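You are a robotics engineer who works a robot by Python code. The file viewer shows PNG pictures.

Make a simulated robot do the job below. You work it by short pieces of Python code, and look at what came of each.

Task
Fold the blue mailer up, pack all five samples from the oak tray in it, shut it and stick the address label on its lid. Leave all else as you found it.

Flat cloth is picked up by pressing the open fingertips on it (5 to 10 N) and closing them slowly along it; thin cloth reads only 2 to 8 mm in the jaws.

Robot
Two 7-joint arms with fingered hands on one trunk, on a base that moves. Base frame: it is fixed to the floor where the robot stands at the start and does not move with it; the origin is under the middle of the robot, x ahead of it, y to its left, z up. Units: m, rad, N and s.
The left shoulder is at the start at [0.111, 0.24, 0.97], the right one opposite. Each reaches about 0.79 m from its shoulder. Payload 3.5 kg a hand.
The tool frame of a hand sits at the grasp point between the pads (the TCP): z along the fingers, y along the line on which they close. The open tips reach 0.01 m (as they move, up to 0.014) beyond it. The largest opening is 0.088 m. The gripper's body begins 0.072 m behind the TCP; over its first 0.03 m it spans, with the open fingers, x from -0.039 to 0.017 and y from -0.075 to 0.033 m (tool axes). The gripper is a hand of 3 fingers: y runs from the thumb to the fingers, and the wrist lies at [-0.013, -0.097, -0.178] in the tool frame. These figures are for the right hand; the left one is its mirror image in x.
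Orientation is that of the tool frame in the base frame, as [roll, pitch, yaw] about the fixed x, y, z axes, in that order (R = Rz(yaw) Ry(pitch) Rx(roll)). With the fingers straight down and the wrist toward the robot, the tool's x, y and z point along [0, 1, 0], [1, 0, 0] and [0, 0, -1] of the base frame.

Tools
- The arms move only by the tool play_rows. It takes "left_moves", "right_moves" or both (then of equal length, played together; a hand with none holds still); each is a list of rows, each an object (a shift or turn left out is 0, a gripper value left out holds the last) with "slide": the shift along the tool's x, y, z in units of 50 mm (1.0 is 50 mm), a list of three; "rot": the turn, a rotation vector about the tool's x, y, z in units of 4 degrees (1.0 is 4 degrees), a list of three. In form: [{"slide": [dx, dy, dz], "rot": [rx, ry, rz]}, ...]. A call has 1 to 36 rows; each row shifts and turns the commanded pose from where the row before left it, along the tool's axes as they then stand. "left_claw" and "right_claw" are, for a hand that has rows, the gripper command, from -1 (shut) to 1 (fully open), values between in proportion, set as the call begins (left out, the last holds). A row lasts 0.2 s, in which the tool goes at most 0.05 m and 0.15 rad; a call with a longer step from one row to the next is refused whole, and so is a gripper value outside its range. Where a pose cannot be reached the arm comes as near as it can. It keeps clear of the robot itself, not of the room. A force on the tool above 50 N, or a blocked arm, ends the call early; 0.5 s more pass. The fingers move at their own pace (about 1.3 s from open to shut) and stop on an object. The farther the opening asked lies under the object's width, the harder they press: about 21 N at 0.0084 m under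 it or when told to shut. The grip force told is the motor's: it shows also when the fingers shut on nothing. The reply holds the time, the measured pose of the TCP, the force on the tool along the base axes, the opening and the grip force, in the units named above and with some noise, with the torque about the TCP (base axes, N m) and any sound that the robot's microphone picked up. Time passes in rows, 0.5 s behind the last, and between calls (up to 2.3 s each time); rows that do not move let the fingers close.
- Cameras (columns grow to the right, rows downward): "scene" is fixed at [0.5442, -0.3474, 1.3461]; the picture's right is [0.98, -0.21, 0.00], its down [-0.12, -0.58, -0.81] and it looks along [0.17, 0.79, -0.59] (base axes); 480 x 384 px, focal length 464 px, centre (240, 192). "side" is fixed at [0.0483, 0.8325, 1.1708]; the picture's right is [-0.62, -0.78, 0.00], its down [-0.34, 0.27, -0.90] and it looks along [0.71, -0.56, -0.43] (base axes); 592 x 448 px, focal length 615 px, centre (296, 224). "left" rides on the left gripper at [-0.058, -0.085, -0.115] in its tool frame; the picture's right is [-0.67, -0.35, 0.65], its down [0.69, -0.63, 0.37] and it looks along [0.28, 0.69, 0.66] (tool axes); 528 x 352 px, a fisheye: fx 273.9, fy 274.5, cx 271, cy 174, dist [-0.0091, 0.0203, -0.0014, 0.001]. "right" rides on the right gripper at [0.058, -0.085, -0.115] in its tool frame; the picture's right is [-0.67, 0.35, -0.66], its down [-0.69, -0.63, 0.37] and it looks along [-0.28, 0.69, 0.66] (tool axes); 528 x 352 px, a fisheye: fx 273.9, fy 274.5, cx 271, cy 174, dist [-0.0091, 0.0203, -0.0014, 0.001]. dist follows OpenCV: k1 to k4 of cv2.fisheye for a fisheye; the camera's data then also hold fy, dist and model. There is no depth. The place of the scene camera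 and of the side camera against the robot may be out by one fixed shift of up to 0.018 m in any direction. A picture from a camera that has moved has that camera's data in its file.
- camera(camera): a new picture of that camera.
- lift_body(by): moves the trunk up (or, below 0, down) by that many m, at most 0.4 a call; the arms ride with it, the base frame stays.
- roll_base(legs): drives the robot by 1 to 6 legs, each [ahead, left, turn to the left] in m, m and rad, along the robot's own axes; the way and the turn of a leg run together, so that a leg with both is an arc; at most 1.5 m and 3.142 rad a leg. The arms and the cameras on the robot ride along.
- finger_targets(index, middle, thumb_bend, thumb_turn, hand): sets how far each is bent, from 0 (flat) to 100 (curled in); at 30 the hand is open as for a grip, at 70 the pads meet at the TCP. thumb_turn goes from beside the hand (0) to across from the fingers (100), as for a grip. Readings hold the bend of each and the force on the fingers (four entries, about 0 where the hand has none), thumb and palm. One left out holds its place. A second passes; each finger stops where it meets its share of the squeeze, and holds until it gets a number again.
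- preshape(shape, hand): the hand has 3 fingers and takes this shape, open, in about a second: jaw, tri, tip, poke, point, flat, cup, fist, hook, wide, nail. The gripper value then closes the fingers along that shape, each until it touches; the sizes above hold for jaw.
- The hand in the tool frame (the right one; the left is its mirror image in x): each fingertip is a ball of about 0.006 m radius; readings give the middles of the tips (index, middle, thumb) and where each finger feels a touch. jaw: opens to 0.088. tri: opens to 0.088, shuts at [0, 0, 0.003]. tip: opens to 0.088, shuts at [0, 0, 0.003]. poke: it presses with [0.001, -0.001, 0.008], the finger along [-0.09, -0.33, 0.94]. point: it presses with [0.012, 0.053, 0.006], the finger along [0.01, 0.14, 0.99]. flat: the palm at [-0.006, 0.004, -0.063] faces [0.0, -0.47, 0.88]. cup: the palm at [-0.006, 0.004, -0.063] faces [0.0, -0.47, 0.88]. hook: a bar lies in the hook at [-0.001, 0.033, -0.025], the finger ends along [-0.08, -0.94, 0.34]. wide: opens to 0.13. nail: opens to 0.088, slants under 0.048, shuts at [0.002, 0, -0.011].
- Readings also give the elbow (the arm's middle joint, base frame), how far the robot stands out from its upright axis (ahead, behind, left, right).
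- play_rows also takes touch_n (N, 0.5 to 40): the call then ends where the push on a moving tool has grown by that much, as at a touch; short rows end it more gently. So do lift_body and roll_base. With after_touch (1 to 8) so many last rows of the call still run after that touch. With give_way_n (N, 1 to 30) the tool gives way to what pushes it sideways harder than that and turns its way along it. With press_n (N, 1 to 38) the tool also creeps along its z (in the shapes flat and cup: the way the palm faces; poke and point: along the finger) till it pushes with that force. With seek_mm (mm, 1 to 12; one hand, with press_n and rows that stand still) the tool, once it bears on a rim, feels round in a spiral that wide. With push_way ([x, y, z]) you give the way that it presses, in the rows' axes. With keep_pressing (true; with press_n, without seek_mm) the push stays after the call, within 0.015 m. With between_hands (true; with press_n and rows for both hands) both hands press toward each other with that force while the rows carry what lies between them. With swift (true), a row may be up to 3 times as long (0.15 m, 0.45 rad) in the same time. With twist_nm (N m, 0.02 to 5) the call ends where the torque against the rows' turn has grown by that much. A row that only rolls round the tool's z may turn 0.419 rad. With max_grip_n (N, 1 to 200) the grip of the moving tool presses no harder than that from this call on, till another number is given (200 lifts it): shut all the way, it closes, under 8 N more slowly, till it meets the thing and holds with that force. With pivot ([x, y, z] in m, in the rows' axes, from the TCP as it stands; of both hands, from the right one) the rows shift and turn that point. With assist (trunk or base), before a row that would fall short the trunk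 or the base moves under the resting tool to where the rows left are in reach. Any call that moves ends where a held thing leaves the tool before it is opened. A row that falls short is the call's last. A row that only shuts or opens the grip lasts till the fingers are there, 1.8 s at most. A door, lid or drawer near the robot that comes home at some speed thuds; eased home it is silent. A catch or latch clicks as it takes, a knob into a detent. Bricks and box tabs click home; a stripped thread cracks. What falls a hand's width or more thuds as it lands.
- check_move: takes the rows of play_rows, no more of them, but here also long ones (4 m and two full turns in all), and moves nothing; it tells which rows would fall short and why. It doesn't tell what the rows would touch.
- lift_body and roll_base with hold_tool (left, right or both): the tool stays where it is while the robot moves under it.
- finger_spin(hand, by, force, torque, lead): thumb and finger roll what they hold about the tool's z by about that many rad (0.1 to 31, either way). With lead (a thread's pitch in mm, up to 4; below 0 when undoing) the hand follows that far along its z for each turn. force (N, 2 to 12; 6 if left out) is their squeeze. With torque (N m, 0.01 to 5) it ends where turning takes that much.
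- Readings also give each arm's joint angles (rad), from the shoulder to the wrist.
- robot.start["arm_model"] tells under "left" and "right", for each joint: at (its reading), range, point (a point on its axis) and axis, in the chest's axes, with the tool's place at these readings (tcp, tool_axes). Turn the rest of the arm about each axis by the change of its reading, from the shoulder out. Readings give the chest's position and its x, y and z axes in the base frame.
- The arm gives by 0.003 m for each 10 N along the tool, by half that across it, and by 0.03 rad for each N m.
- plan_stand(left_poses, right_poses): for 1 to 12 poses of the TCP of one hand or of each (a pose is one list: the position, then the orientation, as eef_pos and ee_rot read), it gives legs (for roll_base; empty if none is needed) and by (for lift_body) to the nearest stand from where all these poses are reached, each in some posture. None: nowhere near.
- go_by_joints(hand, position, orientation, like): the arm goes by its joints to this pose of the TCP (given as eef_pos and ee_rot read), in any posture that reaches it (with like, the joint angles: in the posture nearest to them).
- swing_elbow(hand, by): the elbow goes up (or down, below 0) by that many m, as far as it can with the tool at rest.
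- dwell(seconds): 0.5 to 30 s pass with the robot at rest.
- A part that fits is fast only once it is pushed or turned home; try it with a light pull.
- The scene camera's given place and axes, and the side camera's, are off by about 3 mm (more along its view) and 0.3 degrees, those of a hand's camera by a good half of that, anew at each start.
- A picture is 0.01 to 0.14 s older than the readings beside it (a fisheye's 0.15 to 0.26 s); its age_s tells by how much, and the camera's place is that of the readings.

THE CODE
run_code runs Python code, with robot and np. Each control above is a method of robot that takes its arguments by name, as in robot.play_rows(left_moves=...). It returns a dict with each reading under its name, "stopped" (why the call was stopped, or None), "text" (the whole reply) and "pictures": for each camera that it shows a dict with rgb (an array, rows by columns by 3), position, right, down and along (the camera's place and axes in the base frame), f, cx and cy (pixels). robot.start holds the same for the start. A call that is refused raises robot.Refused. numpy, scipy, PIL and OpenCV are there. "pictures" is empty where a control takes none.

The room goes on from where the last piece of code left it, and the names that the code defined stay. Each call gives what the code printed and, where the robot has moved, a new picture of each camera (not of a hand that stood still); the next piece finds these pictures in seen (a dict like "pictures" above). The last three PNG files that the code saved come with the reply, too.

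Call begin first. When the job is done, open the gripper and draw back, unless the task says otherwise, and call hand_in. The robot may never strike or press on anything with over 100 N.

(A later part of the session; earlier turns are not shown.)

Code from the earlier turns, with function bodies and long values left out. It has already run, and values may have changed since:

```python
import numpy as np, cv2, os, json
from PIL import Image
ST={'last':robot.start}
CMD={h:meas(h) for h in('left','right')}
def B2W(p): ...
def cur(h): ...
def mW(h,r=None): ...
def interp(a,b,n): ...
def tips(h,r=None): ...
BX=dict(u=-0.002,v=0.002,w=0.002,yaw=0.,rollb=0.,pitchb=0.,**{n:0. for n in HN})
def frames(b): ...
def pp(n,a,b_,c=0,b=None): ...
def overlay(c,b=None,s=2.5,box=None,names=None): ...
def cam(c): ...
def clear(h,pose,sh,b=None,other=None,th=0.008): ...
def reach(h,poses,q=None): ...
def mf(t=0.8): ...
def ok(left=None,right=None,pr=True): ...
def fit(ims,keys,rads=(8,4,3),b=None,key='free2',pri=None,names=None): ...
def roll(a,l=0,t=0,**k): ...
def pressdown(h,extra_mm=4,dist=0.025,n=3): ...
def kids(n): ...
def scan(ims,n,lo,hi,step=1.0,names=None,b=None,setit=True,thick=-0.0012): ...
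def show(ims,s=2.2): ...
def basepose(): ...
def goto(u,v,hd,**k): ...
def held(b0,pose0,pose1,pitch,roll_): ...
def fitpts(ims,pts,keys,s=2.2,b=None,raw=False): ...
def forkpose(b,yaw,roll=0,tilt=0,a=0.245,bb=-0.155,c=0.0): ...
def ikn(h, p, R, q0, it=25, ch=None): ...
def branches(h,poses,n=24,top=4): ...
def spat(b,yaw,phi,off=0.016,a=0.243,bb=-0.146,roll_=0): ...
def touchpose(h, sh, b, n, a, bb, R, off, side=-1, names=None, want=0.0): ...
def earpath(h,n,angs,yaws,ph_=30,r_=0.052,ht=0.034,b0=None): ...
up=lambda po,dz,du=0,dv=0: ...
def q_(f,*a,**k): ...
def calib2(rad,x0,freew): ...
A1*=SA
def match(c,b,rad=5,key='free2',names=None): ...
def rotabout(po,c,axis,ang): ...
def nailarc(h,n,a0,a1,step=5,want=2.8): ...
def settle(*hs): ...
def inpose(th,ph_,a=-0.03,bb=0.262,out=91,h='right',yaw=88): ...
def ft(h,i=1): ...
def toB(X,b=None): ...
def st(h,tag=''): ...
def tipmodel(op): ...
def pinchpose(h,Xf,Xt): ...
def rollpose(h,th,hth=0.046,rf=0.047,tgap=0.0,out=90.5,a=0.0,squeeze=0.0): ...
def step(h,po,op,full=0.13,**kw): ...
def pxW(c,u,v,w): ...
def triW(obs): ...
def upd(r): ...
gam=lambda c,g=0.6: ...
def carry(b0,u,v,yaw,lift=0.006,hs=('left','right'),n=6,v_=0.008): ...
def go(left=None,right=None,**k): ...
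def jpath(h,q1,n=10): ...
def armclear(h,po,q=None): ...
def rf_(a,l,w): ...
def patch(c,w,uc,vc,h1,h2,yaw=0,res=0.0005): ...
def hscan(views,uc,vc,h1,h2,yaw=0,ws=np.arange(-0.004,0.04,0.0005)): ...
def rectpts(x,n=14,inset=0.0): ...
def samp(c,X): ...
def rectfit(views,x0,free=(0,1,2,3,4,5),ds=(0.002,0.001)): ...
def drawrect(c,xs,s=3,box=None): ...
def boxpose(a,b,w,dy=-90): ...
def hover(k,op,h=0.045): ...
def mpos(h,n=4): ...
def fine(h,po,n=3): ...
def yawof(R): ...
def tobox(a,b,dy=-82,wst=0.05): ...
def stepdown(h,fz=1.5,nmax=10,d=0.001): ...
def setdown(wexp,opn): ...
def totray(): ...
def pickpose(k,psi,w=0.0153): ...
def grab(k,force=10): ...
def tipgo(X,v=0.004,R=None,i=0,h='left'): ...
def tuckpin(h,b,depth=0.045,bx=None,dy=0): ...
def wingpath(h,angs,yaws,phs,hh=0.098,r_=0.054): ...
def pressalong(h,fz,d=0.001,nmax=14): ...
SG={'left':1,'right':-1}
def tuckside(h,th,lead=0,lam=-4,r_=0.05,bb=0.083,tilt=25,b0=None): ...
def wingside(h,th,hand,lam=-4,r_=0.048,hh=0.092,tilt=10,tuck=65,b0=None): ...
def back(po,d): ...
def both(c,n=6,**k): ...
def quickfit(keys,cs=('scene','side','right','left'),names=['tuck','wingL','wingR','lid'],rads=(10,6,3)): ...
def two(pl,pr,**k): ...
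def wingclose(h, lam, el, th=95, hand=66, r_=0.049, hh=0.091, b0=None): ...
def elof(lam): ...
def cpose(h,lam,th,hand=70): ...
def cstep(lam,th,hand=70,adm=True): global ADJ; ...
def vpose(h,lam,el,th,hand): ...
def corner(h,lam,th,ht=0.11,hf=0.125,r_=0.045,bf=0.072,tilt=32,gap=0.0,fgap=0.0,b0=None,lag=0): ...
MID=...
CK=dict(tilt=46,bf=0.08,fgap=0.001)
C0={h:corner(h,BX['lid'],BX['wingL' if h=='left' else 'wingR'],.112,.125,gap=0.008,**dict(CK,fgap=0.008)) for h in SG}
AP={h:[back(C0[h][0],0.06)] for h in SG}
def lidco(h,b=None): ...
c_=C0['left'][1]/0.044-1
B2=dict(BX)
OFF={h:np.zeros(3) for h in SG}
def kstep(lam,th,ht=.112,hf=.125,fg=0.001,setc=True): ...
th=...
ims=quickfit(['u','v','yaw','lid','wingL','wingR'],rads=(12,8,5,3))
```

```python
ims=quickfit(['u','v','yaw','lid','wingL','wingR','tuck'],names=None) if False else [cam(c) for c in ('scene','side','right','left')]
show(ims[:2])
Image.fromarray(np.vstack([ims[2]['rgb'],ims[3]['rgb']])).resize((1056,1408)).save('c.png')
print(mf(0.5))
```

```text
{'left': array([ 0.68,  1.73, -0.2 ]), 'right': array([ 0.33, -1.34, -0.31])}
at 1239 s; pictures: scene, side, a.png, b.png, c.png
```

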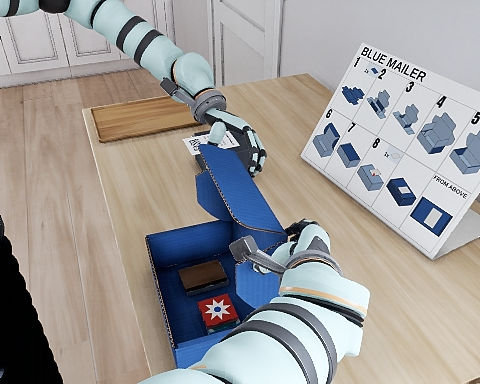

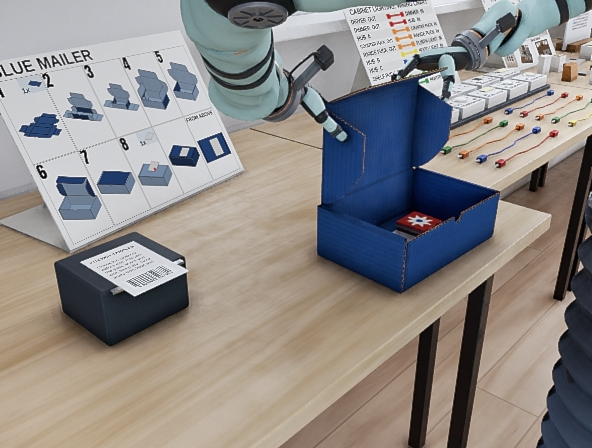

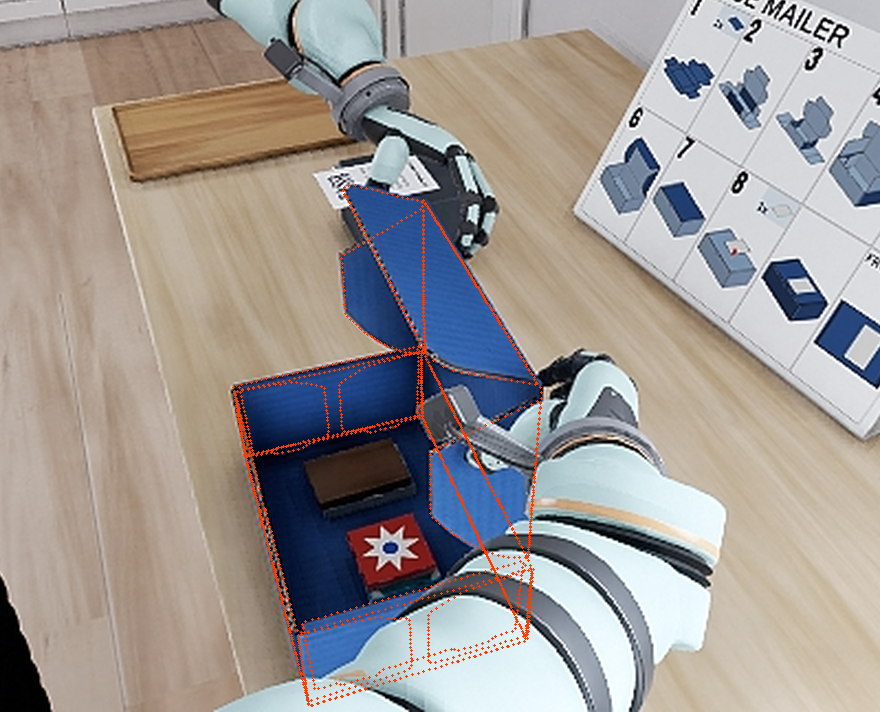

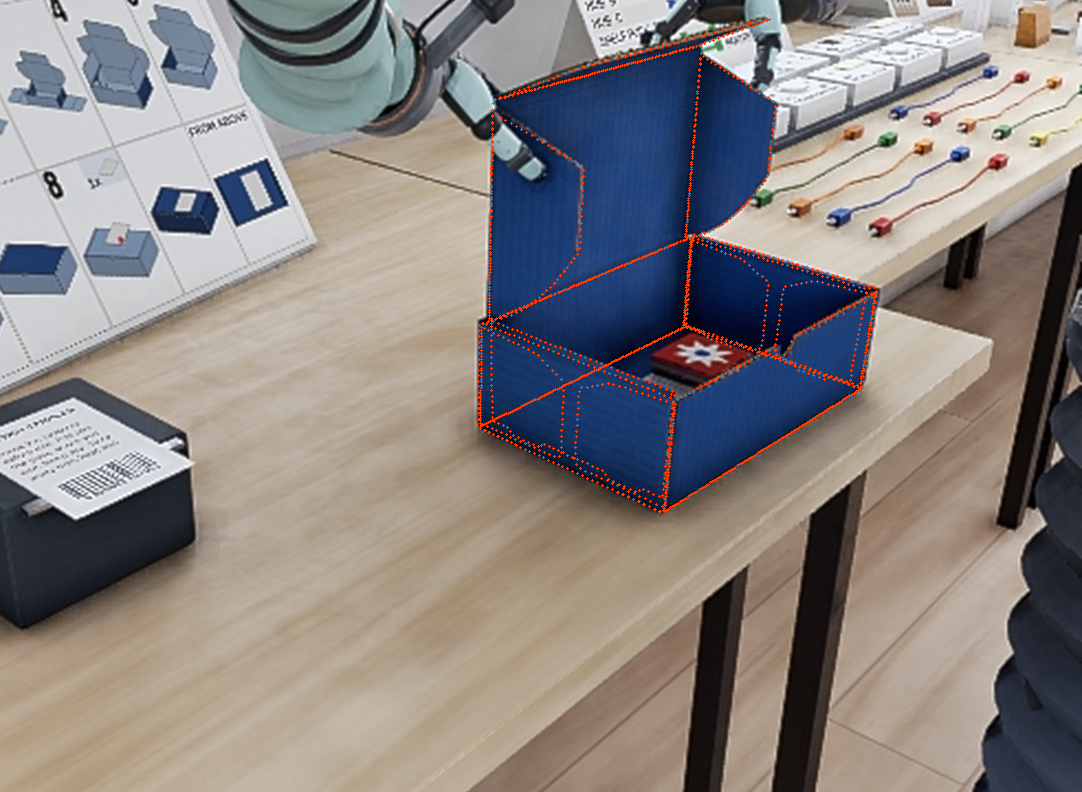

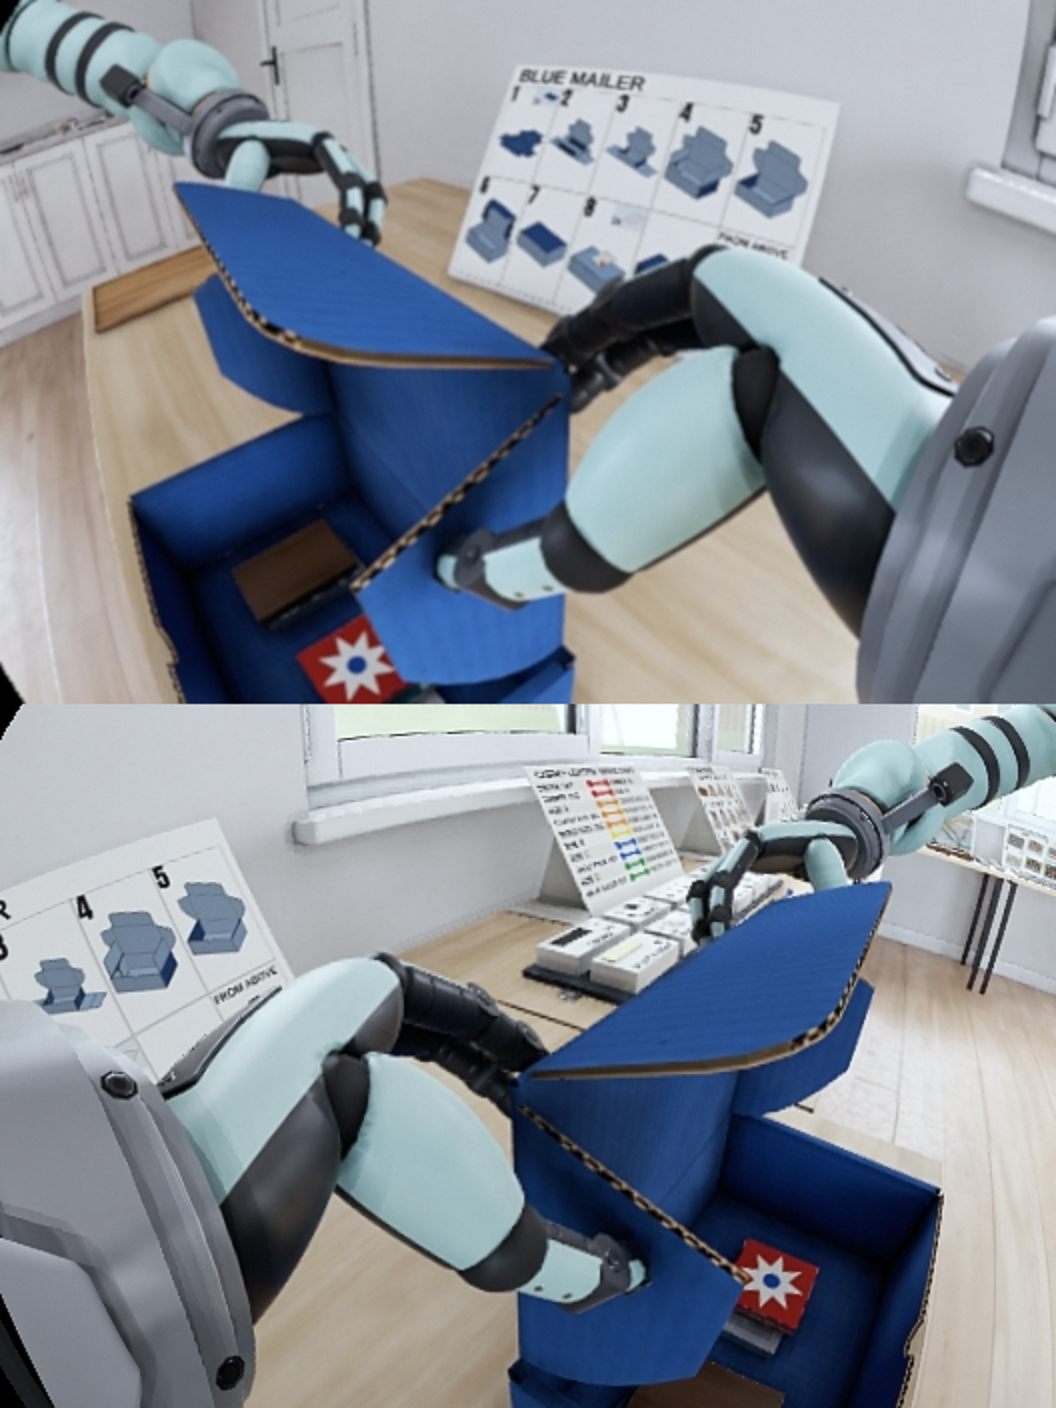

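```python
fit(ims,['u','v','yaw','lid','wingL','wingR','tuck'],rads=(6,4,3))
for h in SG: print(h,lidco(h), ST['last'][h+'_finger forces'])
B3=dict(BX)
for h in SG:
    P=corner(h,0,97,.112,.125,b0=B3,**CK); print(h,P[0][0],mW(h)[0],cur(h)[0] if 0 else B2W(CMD[h][0]),P[1])
    for n in ['wingL' if h=='left' else 'wingR']:
        R,t=frames(BX)[n]; print((tips(h)[2]-t)@R)
```

```text
{'u': 0.0002, 'v': -0.0764, 'yaw': -2.7, 'lid': -0.8, 'wingL': 101.3, 'wingR': 89.4, 'tuck': 66.7} med res 0.80 {'beL': 12, 'tuck': 128, 'lid': 5, 'outL': 5, 'outR': 6, 'feL': 22, 'inL': 32, 'wingR': 79, 'front': 86, 'wingL': 64, 'inR': 12, 'feR': 1, 'beR': 1, 'back': 3, 'spL': 1, 'spR': 1}
left [[127.0, 72.0, -16.0], [118.0, 79.0, -22.0], [112.0, 110.0, 36.0]] [0.1, 0.0, 0.0, 0.1, 1.6, 0.0]
right [[129.0, -84.0, -16.0], [118.0, -91.0, -22.0], [114.0, -119.0, 42.0]] [0.1, 0.0, 0.1, 0.0, 1.3, 0.0]
left [0.0664 0.0187 0.1989] [0.0787 0.0122 0.1988] [0.0787 0.0108 0.1996] 0.05386281707928422
[ 0.2661  0.1468 -0.0061]
right [ 0.0572 -0.1772  0.1989] [ 0.0659 -0.184   0.2007] [ 0.0637 -0.1847  0.1996] 0.05386281707928419
[ 0.2682 -0.1528 -0.0072]
at 1239 s; pictures: none, as the robot has not moved
```

```python
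B2=dict(BX,u=0.0008,v=-0.0778,yaw=-2.65)
for lam,ht,hf in [(0,.112,.125),(4,.111,.124),(9,.110,.123)]:
    if not kstep(lam,98,ht,hf,setc=False): break
ims=quickfit(['u','v','yaw','lid','wingL','wingR','tuck'],names=None)
for h in SG: print(h,lidco(h))
show(ims[:2])
Image.fromarray(np.vstack([ims[2]['rgb'],ims[3]['rgb']])).resize((1056,1408)).save('c.png')
```

```text
0 98 [0.34 0.91 0.55] [ 0.55 -1.58  0.57] sum [ 0.89 -0.67  1.12] ff [[0.0, 0.0, 0.8], [0.1, 0.1, 1.3]] tips [[[127.0, 79.0, -5.0], [111.0, 113.0, 49.0]], [[128.0, -77.0, -10.0], [111.0, -112.0, 45.0]]]
4 98 [-0.12  0.97  0.6 ] [-0.17 -1.65  0.13] sum [-0.29 -0.68  0.73] ff [[0.7, 0.1, 1.2], [0.0, 0.0, 1.4]] tips [[[126.0, 79.0, -8.0], [109.0, 114.0, 46.0]], [[128.0, -77.0, -10.0], [111.0, -111.0, 45.0]]]
9 98 [0.49 0.85 0.98] [-0.34 -0.96  0.33] sum [ 0.15 -0.11  1.31] ff [[1.0, 0.1, 0.8], [0.1, 0.0, 1.3]] tips [[[124.0, 77.0, -7.0], [107.0, 113.0, 47.0]], [[125.0, -76.0, -8.0], [109.0, -111.0, 46.0]]]
{'u': 0.0018, 'v': -0.0677, 'yaw': -1.8, 'lid': 10.2, 'wingL': 108.4, 'wingR': 89.1, 'tuck': 68.9} med res 0.85 {'beL': 12, 'tuck': 18, 'lid': 5, 'feL': 29, 'inL': 79, 'wingR': 67, 'front': 92, 'wingL': 51, 'inR': 8, 'feR': 1, 'outR': 2}
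left [[124.0, 66.0, -11.0], [115.0, 74.0, -16.0], [107.0, 103.0, 44.0]]
right [[125.0, -87.0, -9.0], [114.0, -94.0, -16.0], [110.0, -121.0, 46.0]]
at 1245 s; pictures: scene, right, left, side, a.png, b.png, c.png
```

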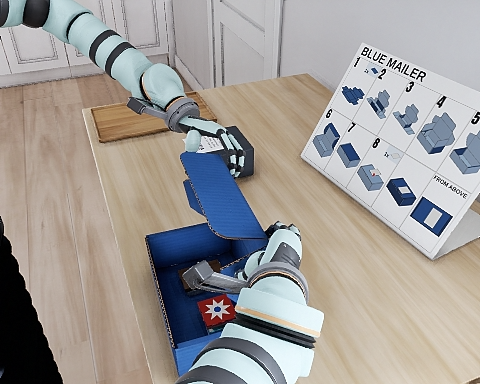

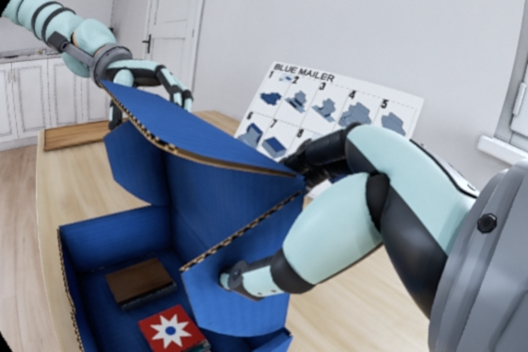

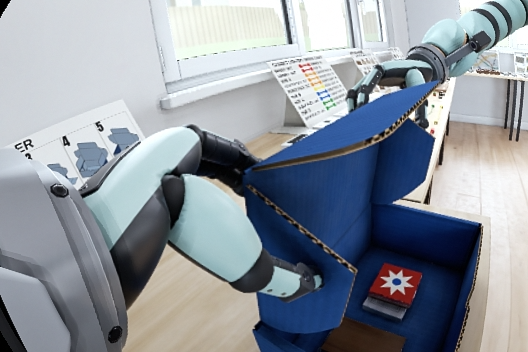

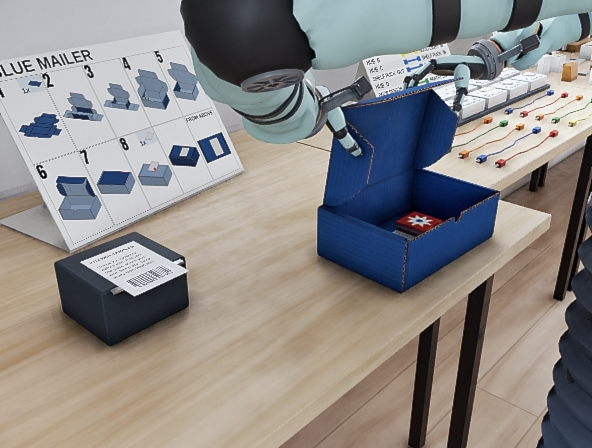

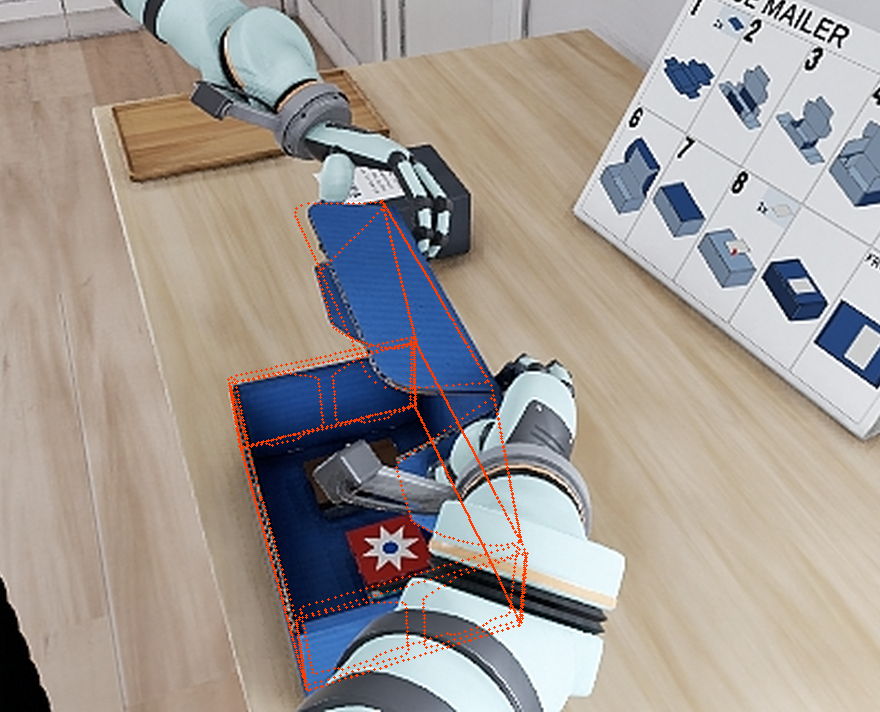

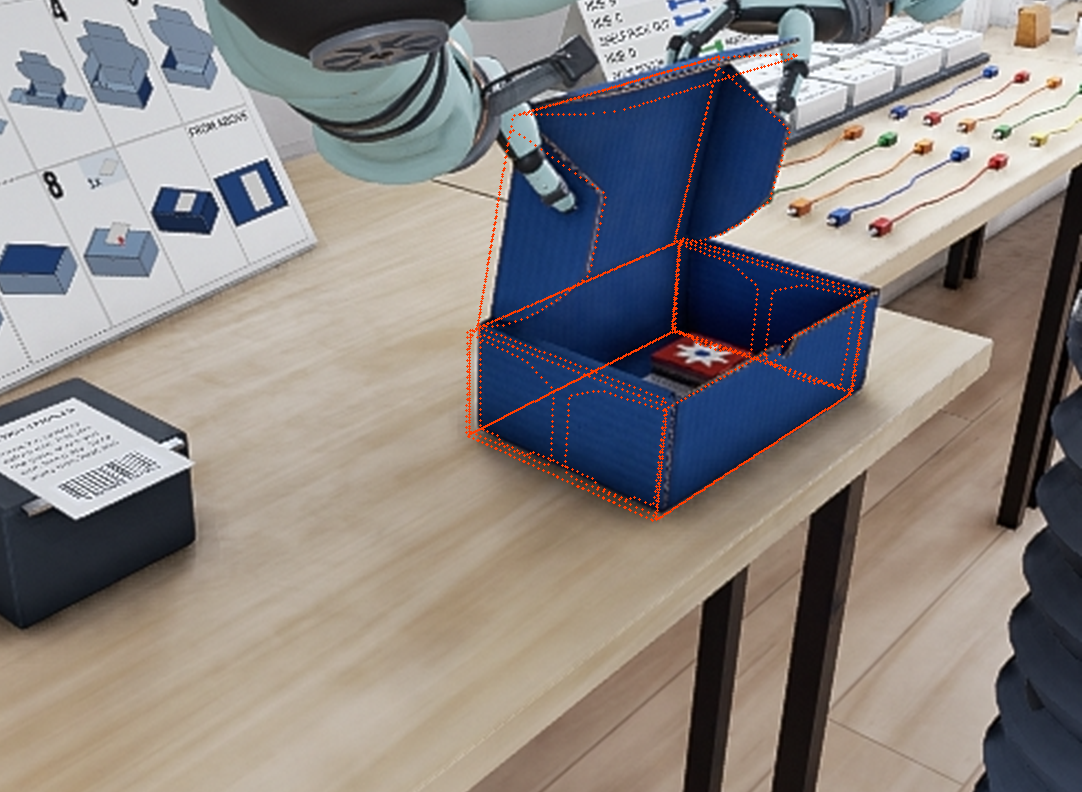

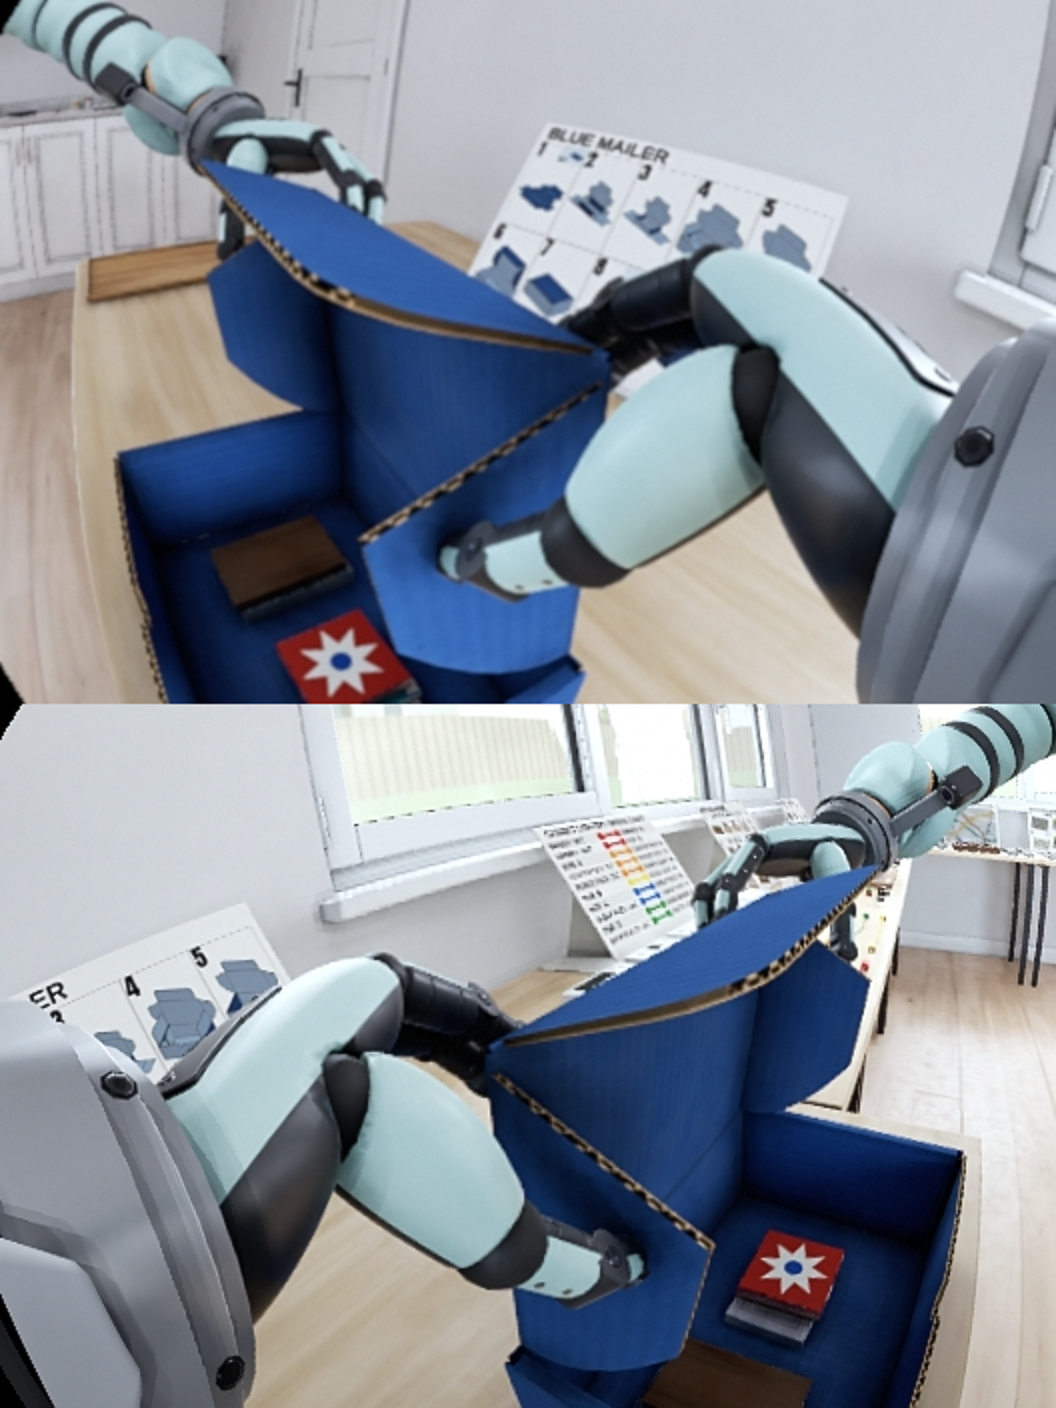

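```python
BX.update(u=0.0016,v=-0.0801,yaw=-2.6,lid=10,wingL=96,wingR=100,tuck=65)
fit(ims,['lid','wingL','wingR','tuck'],rads=(6,4,3),names=['tuck','wingL','wingR','lid'])
for h in SG: print(h,lidco(h))
show(ims[:2])
Image.fromarray(np.vstack([overlay(ims[2],s=2),overlay(ims[3],s=2)])).save('c.png')
SIDE0=ims[1]['rgb'].copy()
import cv2
def moved(c):
    # track the two front corners of the box in the side camera against SIDE0
    g0=cv2.cvtColor(SIDE0,cv2.COLOR_RGB2GRAY).astype(np.float32);g1=cv2.cvtColor(c['rgb'],cv2.COLOR_RGB2GRAY).astype(np.float32)
    out=[]
    for (x,y) in [(402,288),(320,253),(492,235)]:
        T=cv2.resize(g0[y-10:y+11,x-10:x+11],None,fx=4,fy=4,interpolation=cv2.INTER_CUBIC);S=cv2.resize(g1[y-30:y+31,x-30:x+31],None,fx=4,fy=4,interpolation=cv2.INTER_CUBIC)
        m=cv2.matchTemplate(S,T,cv2.TM_CCOEFF_NORMED);j,i=np.unravel_index(m.argmax(),m.shape)
        d=pxW(c,x+i/4-20,y+j/4-20,0.0)-pxW(c,x,y,0.0);out.append((np.round(d[:2]*1000,1).tolist(),round(float(m.max()),2)))
    return out
print(moved(ims[1]))
```

```text
{'lid': 9.6, 'wingL': 95.2, 'wingR': 99.3, 'tuck': 61.2} med res 0.36 {'tuck': 125, 'wingR': 77, 'wingL': 58, 'lid': 4}
left [[124.0, 80.0, -8.0], [115.0, 87.0, -13.0], [107.0, 115.0, 47.0]]
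right [[125.0, -73.0, -9.0], [114.0, -80.0, -16.0], [109.0, -108.0, 46.0]]
[([0.0, 0.0], 1.0), ([0.0, 0.0], 1.0), ([0.0, 0.0], 1.0)]
at 1245 s; pictures: a.png, b.png, c.png
```

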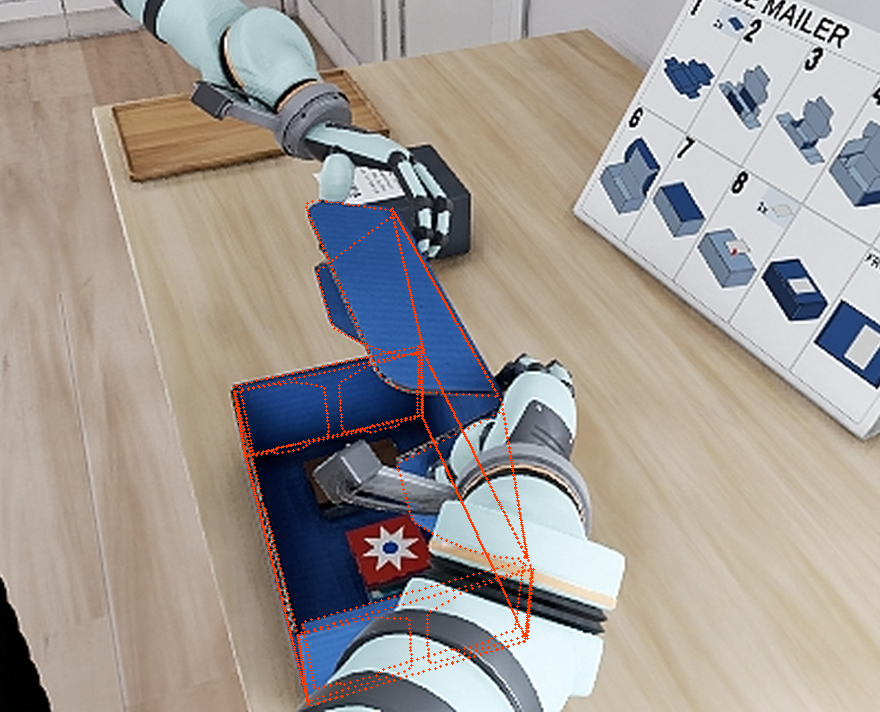

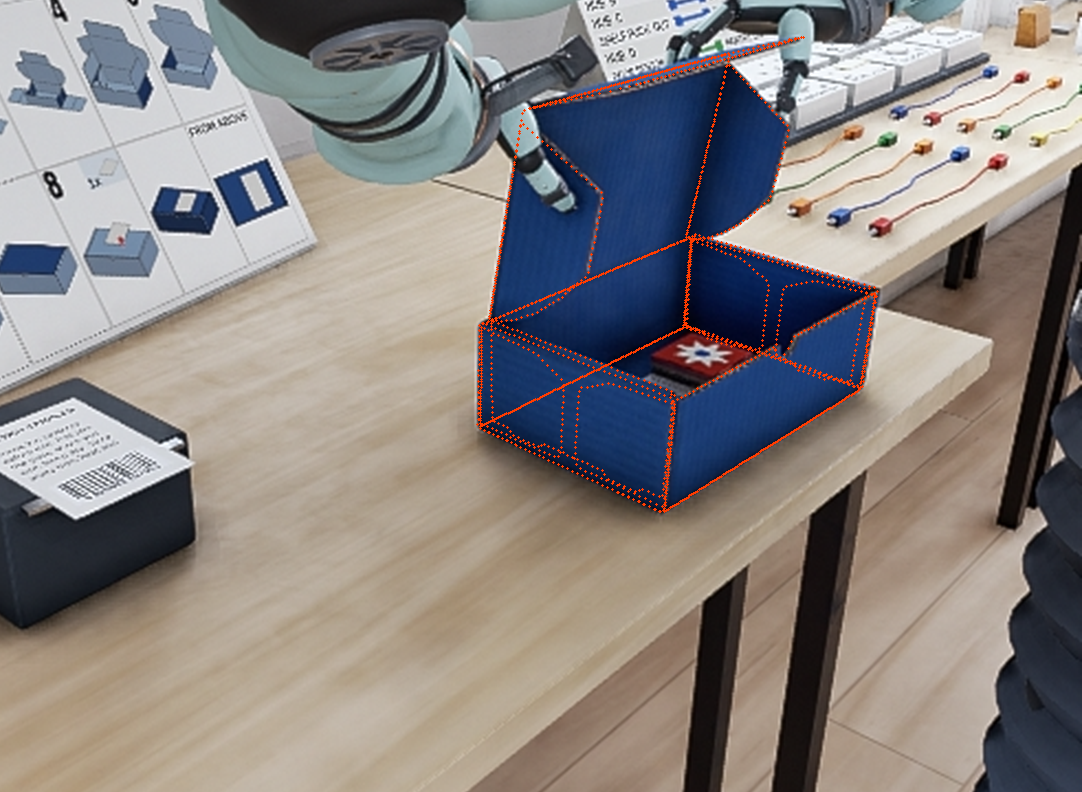

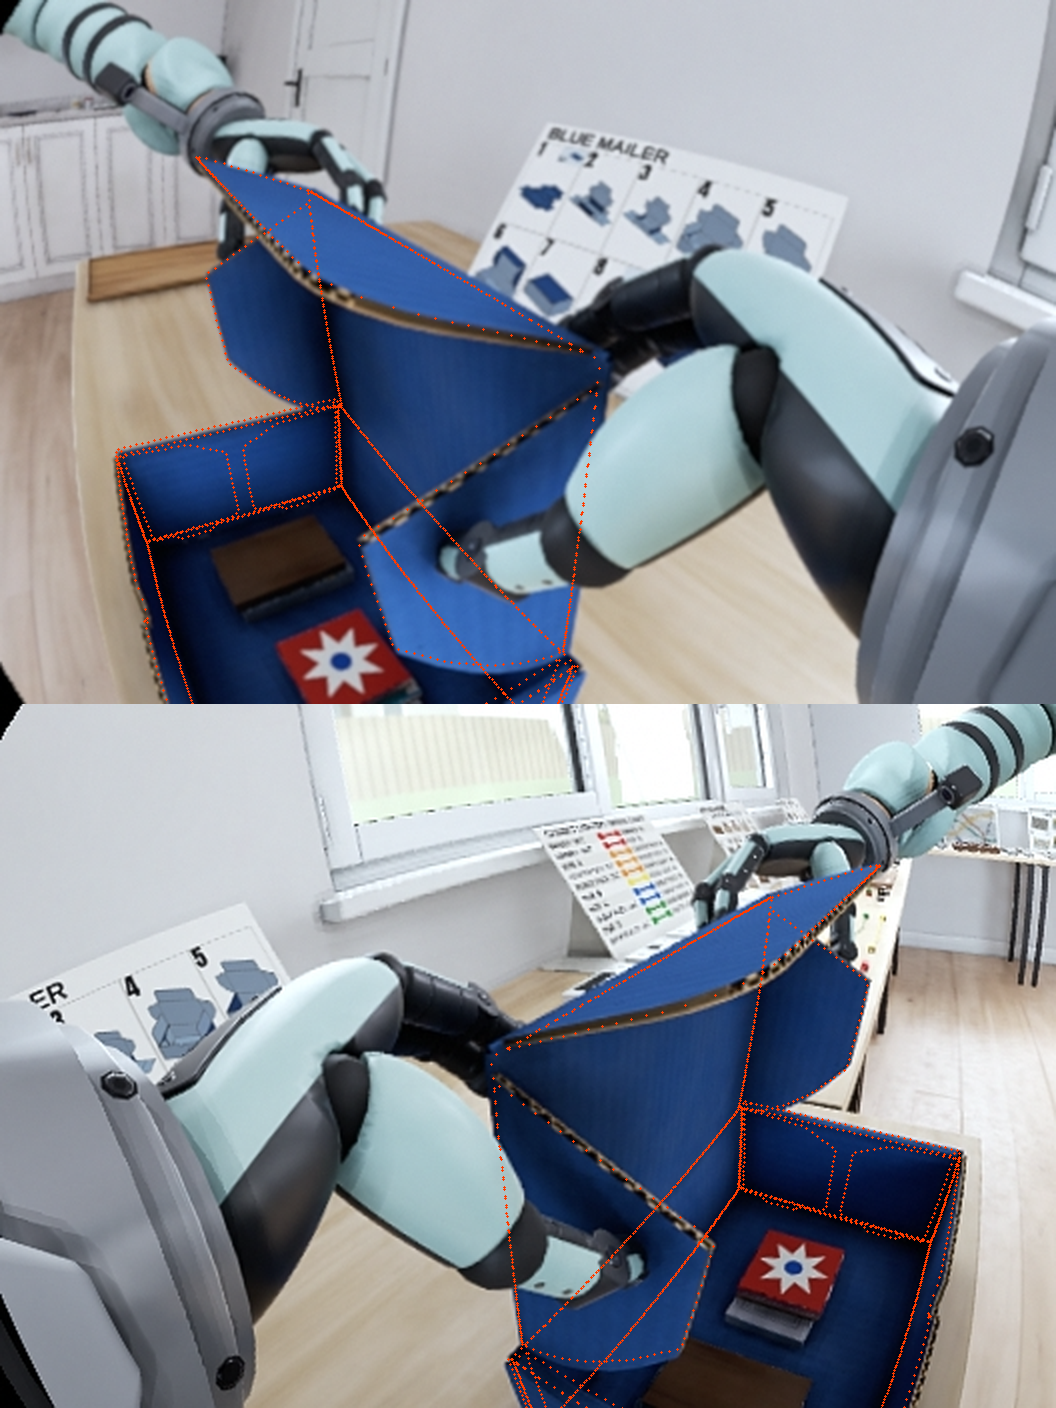

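```python
B2=dict(BX,u=0.0012,v=-0.0795,yaw=-2.6)
def chk(showit=True):
    ims=[cam(c) for c in ('scene','side','right','left')]
    print('moved',moved(ims[1]))
    fit(ims,['lid','wingL','wingR','tuck'],rads=(8,4,3),names=['tuck','wingL','wingR','lid'])
    for h in SG: print(h,lidco(h))
    if showit:
        show(ims[:2]);Image.fromarray(np.vstack([overlay(ims[2],s=2),overlay(ims[3],s=2)])).save('c.png')
    return ims
for lam,ht,hf in [(15,.108,.121),(21,.106,.119),(27,.105,.118)]:
    okk=kstep(lam,98,ht,hf,setc=False); BX['lid']=lam
    m=moved(cam('side'));print(m)
    if not okk or max(np.linalg.norm(x[0]) for x in m)>6: break
ims=chk()
```

```text
15 98 [1.36 1.28 1.73] [-0.37 -1.32  1.  ] sum [ 0.99 -0.04  2.73] ff [[1.8, 0.0, 0.9], [0.1, 0.1, 1.5]] tips [[[124.0, 77.0, -3.0], [107.0, 114.0, 49.0]], [[124.0, -76.0, -9.0], [108.0, -112.0, 45.0]]]
[([-0.6, 0.3], 0.99), ([-0.5, 0.6], 1.0), ([0.0, 0.0], 1.0)]
21 98 [1.8  1.67 1.14] [-0.39 -1.13  0.36] sum [1.41 0.54 1.5 ] ff [[2.4, 0.0, 1.2], [0.0, 0.0, 1.3]] tips [[[122.0, 77.0, -6.0], [106.0, 115.0, 48.0]], [[121.0, -77.0, -10.0], [104.0, -112.0, 44.0]]]
[([-1.1, -0.1], 0.99), ([-0.5, 0.6], 0.99), ([0.0, 0.0], 1.0)]
27 98 [1.72 1.76 1.27] [-0.13 -1.23  0.75] sum [1.59 0.53 2.02] ff [[1.8, 0.0, 1.2], [0.1, 0.0, 1.1]] tips [[[120.0, 78.0, -6.0], [103.0, 113.0, 48.0]], [[120.0, -77.0, -10.0], [103.0, -112.0, 44.0]]]
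[([-2.2, -0.3], 0.99), ([-2.4, 1.1], 0.99), ([-0.3, -0.3], 0.99)]
moved [([-2.2, -0.3], 0.99), ([-2.4, 1.1], 0.99), ([-0.3, -0.3], 0.99)]
{'lid': 27.2, 'wingL': 89.4, 'wingR': 91.1, 'tuck': 56.4} med res 0.66 {'tuck': 95, 'lid': 4, 'wingR': 25, 'wingL': 30}
left [[120.0, 79.0, -6.0], [112.0, 87.0, -11.0], [103.0, 114.0, 48.0]]
right [[120.0, -77.0, -10.0], [109.0, -83.0, -17.0], [104.0, -112.0, 44.0]]
at 1252 s; pictures: scene, right, left, side, a.png, b.png, c.png
```

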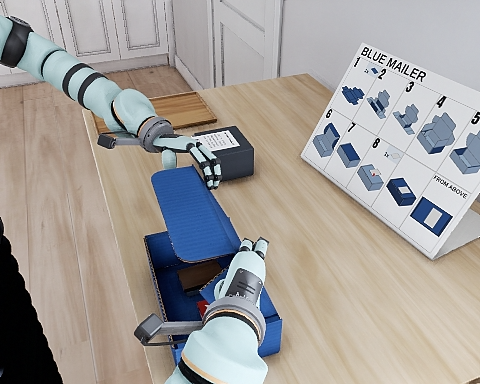

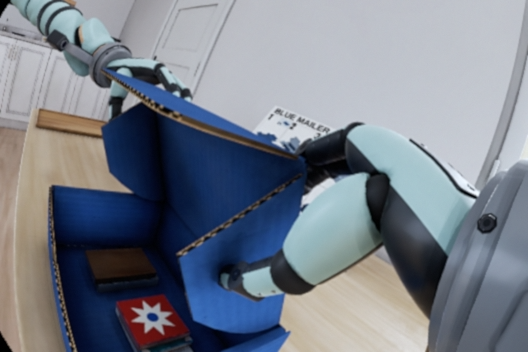

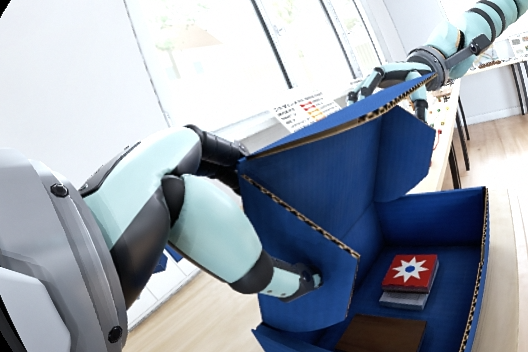

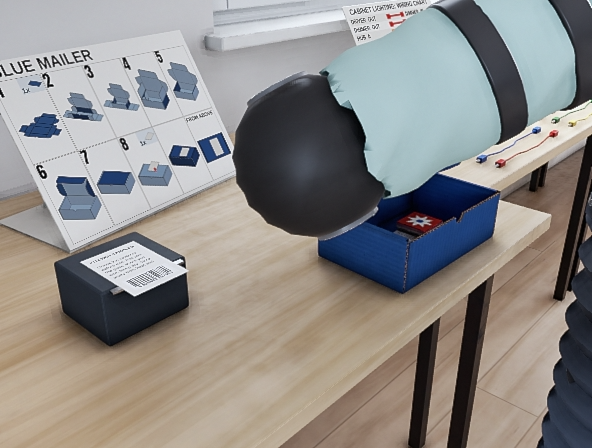

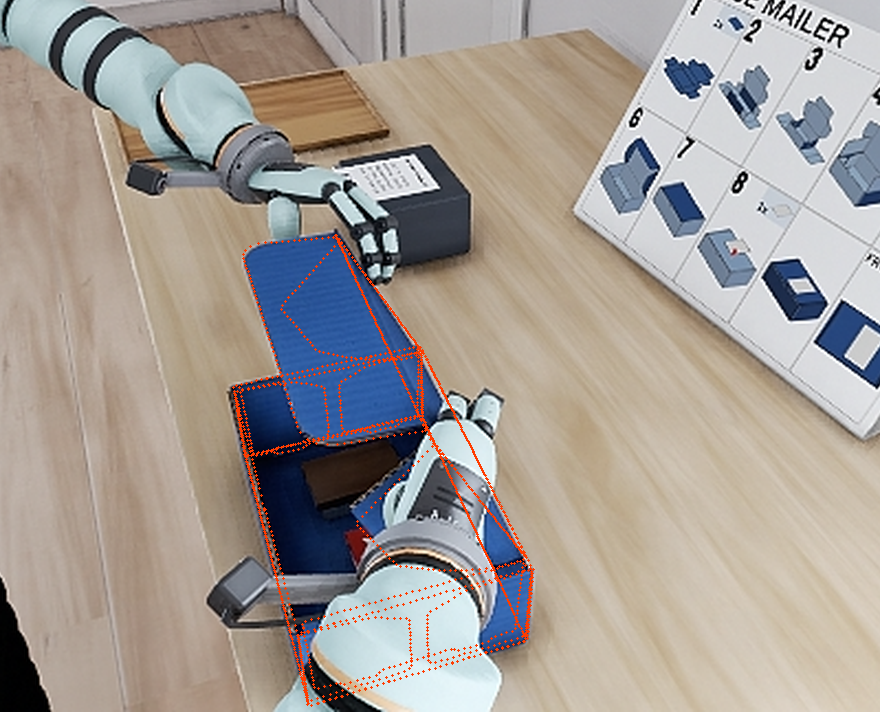

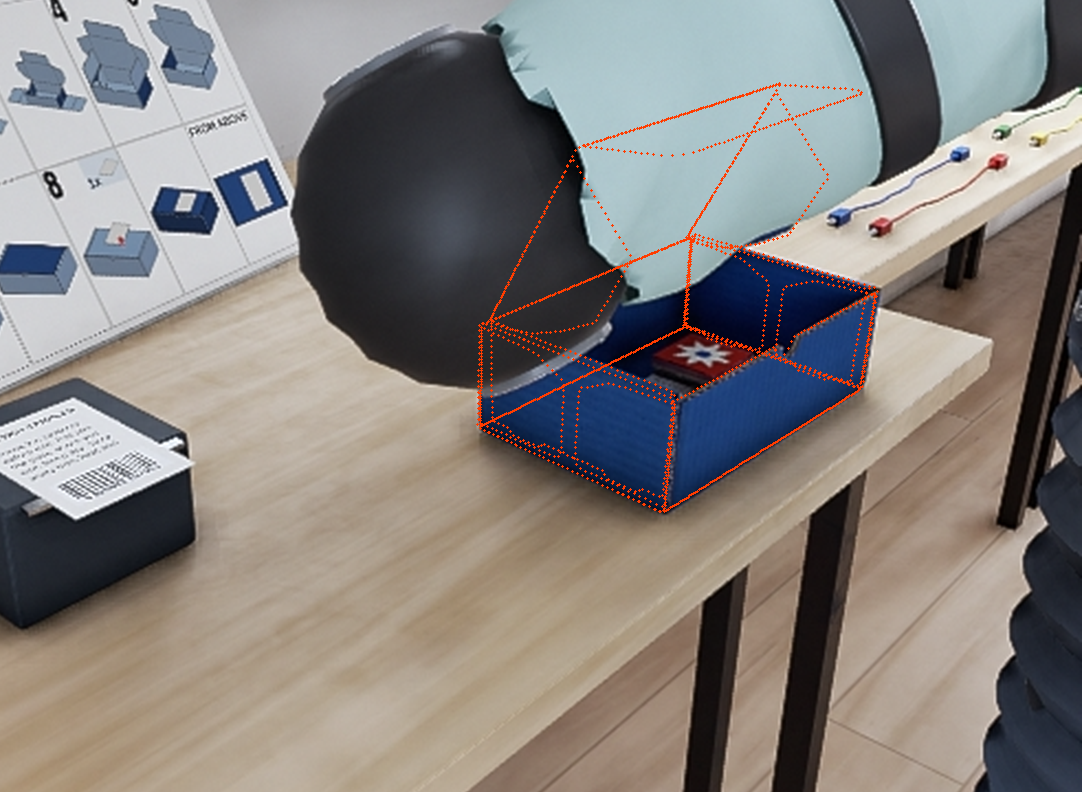

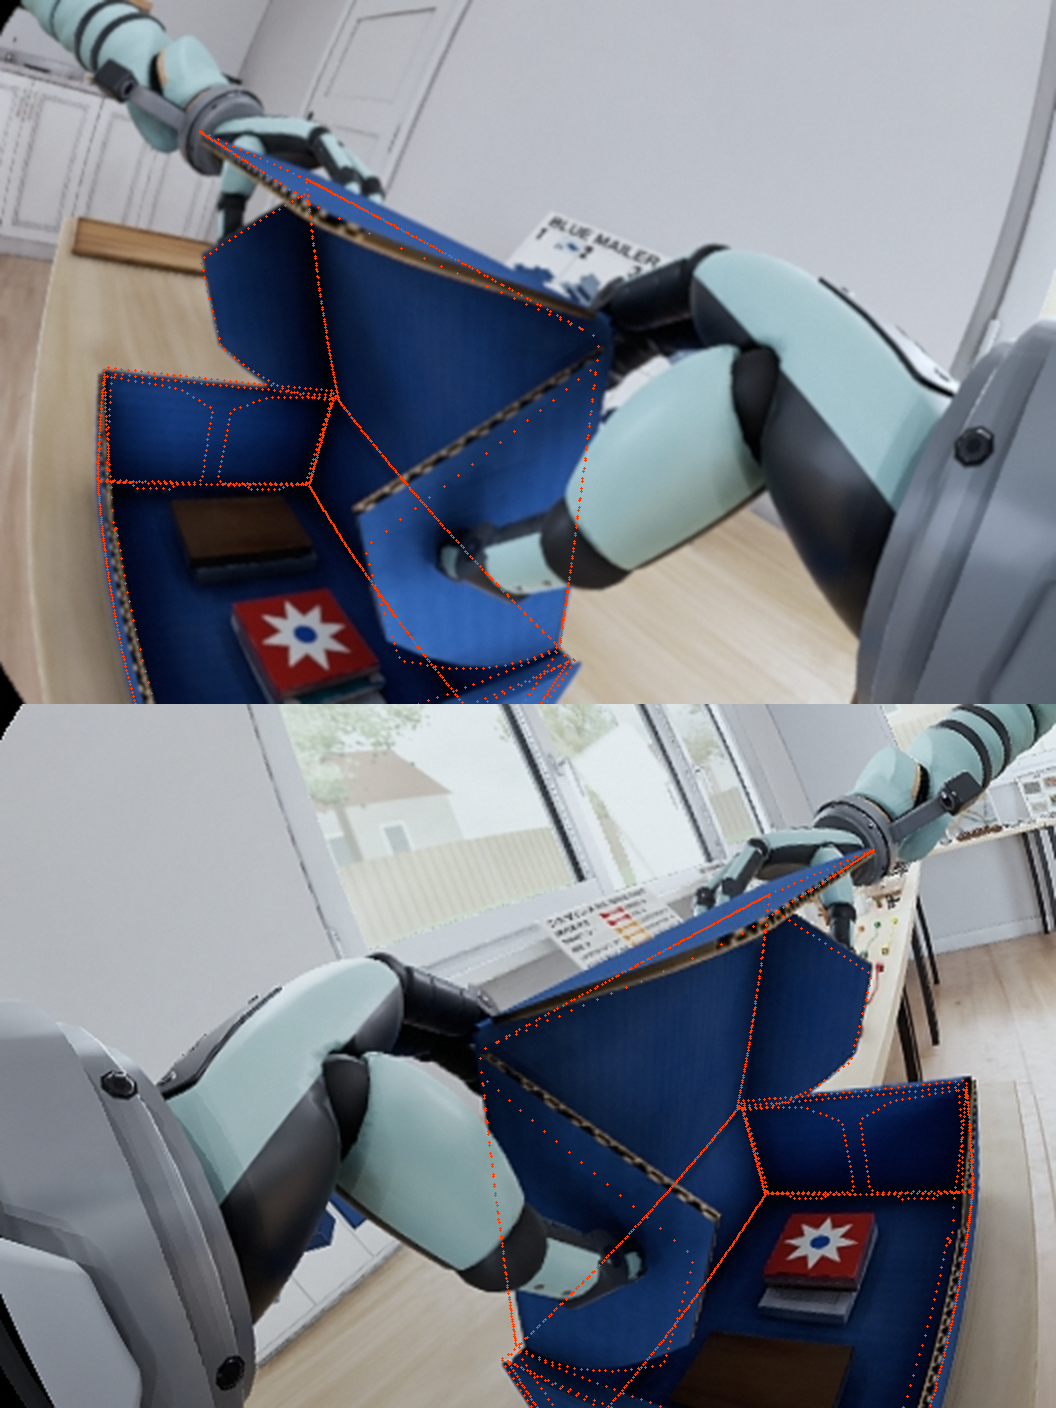

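```python
B2=dict(B2,u=0.0000,yaw=-2.2);BX.update(u=0.0003,yaw=-2.1)
def setoff(lam,dl,dr):
    n=frames(dict(B2,lid=lam))['lid'][0][:,2]
    OFF['left']=n*dl;OFF['right']=n*dr
for lam,ht,hf in [(31,.103,.116),(36,.102,.115)]:
    setoff(lam,-0.001,0.002)
    okk=kstep(lam,99,ht,hf,setc=False); BX['lid']=lam-1
    m=moved(cam('side'));print(m)
    if not okk : break
BX.update(wingL=96,wingR=98)
ims=chk()
```

```text
31 99 [0.8  1.   1.75] [ 0.4  -1.18  0.13] sum [ 1.2  -0.18  1.88] ff [[0.9, 0.0, 0.9], [0.2, 0.0, 1.2]] tips [[[119.0, 76.0, -7.0], [103.0, 111.0, 47.0]], [[118.0, -77.0, -7.0], [100.0, -112.0, 47.0]]]
[([-2.8, -0.8], 0.99), ([-4.1, 49.9], 0.52), ([-0.7, 0.6], 1.0)]
36 99 [-0.25  1.47  1.2 ] [0.43 0.02 0.63] sum [0.18 1.49 1.83] ff [[0.8, 0.0, 0.9], [2.0, 0.1, 1.1]] tips [[[117.0, 78.0, -5.0], [99.0, 112.0, 47.0]], [[118.0, -78.0, -5.0], [101.0, -109.0, 45.0]]]
[([-40.8, 29.9], 0.8), ([-18.8, 65.0], 0.85), ([-33.2, 41.8], 0.67)]
moved [([-40.8, 29.9], 0.8), ([-18.8, 65.0], 0.85), ([-33.2, 41.8], 0.67)]
{'lid': 36.4, 'wingL': 94.9, 'wingR': 85.3, 'tuck': 53.3} med res 0.57 {'tuck': 55, 'lid': 6, 'wingL': 23, 'wingR': 27}
left [[117.0, 78.0, -5.0], [107.0, 87.0, -12.0], [100.0, 113.0, 47.0]]
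right [[118.0, -77.0, -5.0], [108.0, -87.0, -9.0], [102.0, -108.0, 45.0]]
at 1256 s; pictures: scene, right, left, side, a.png, b.png, c.png
```

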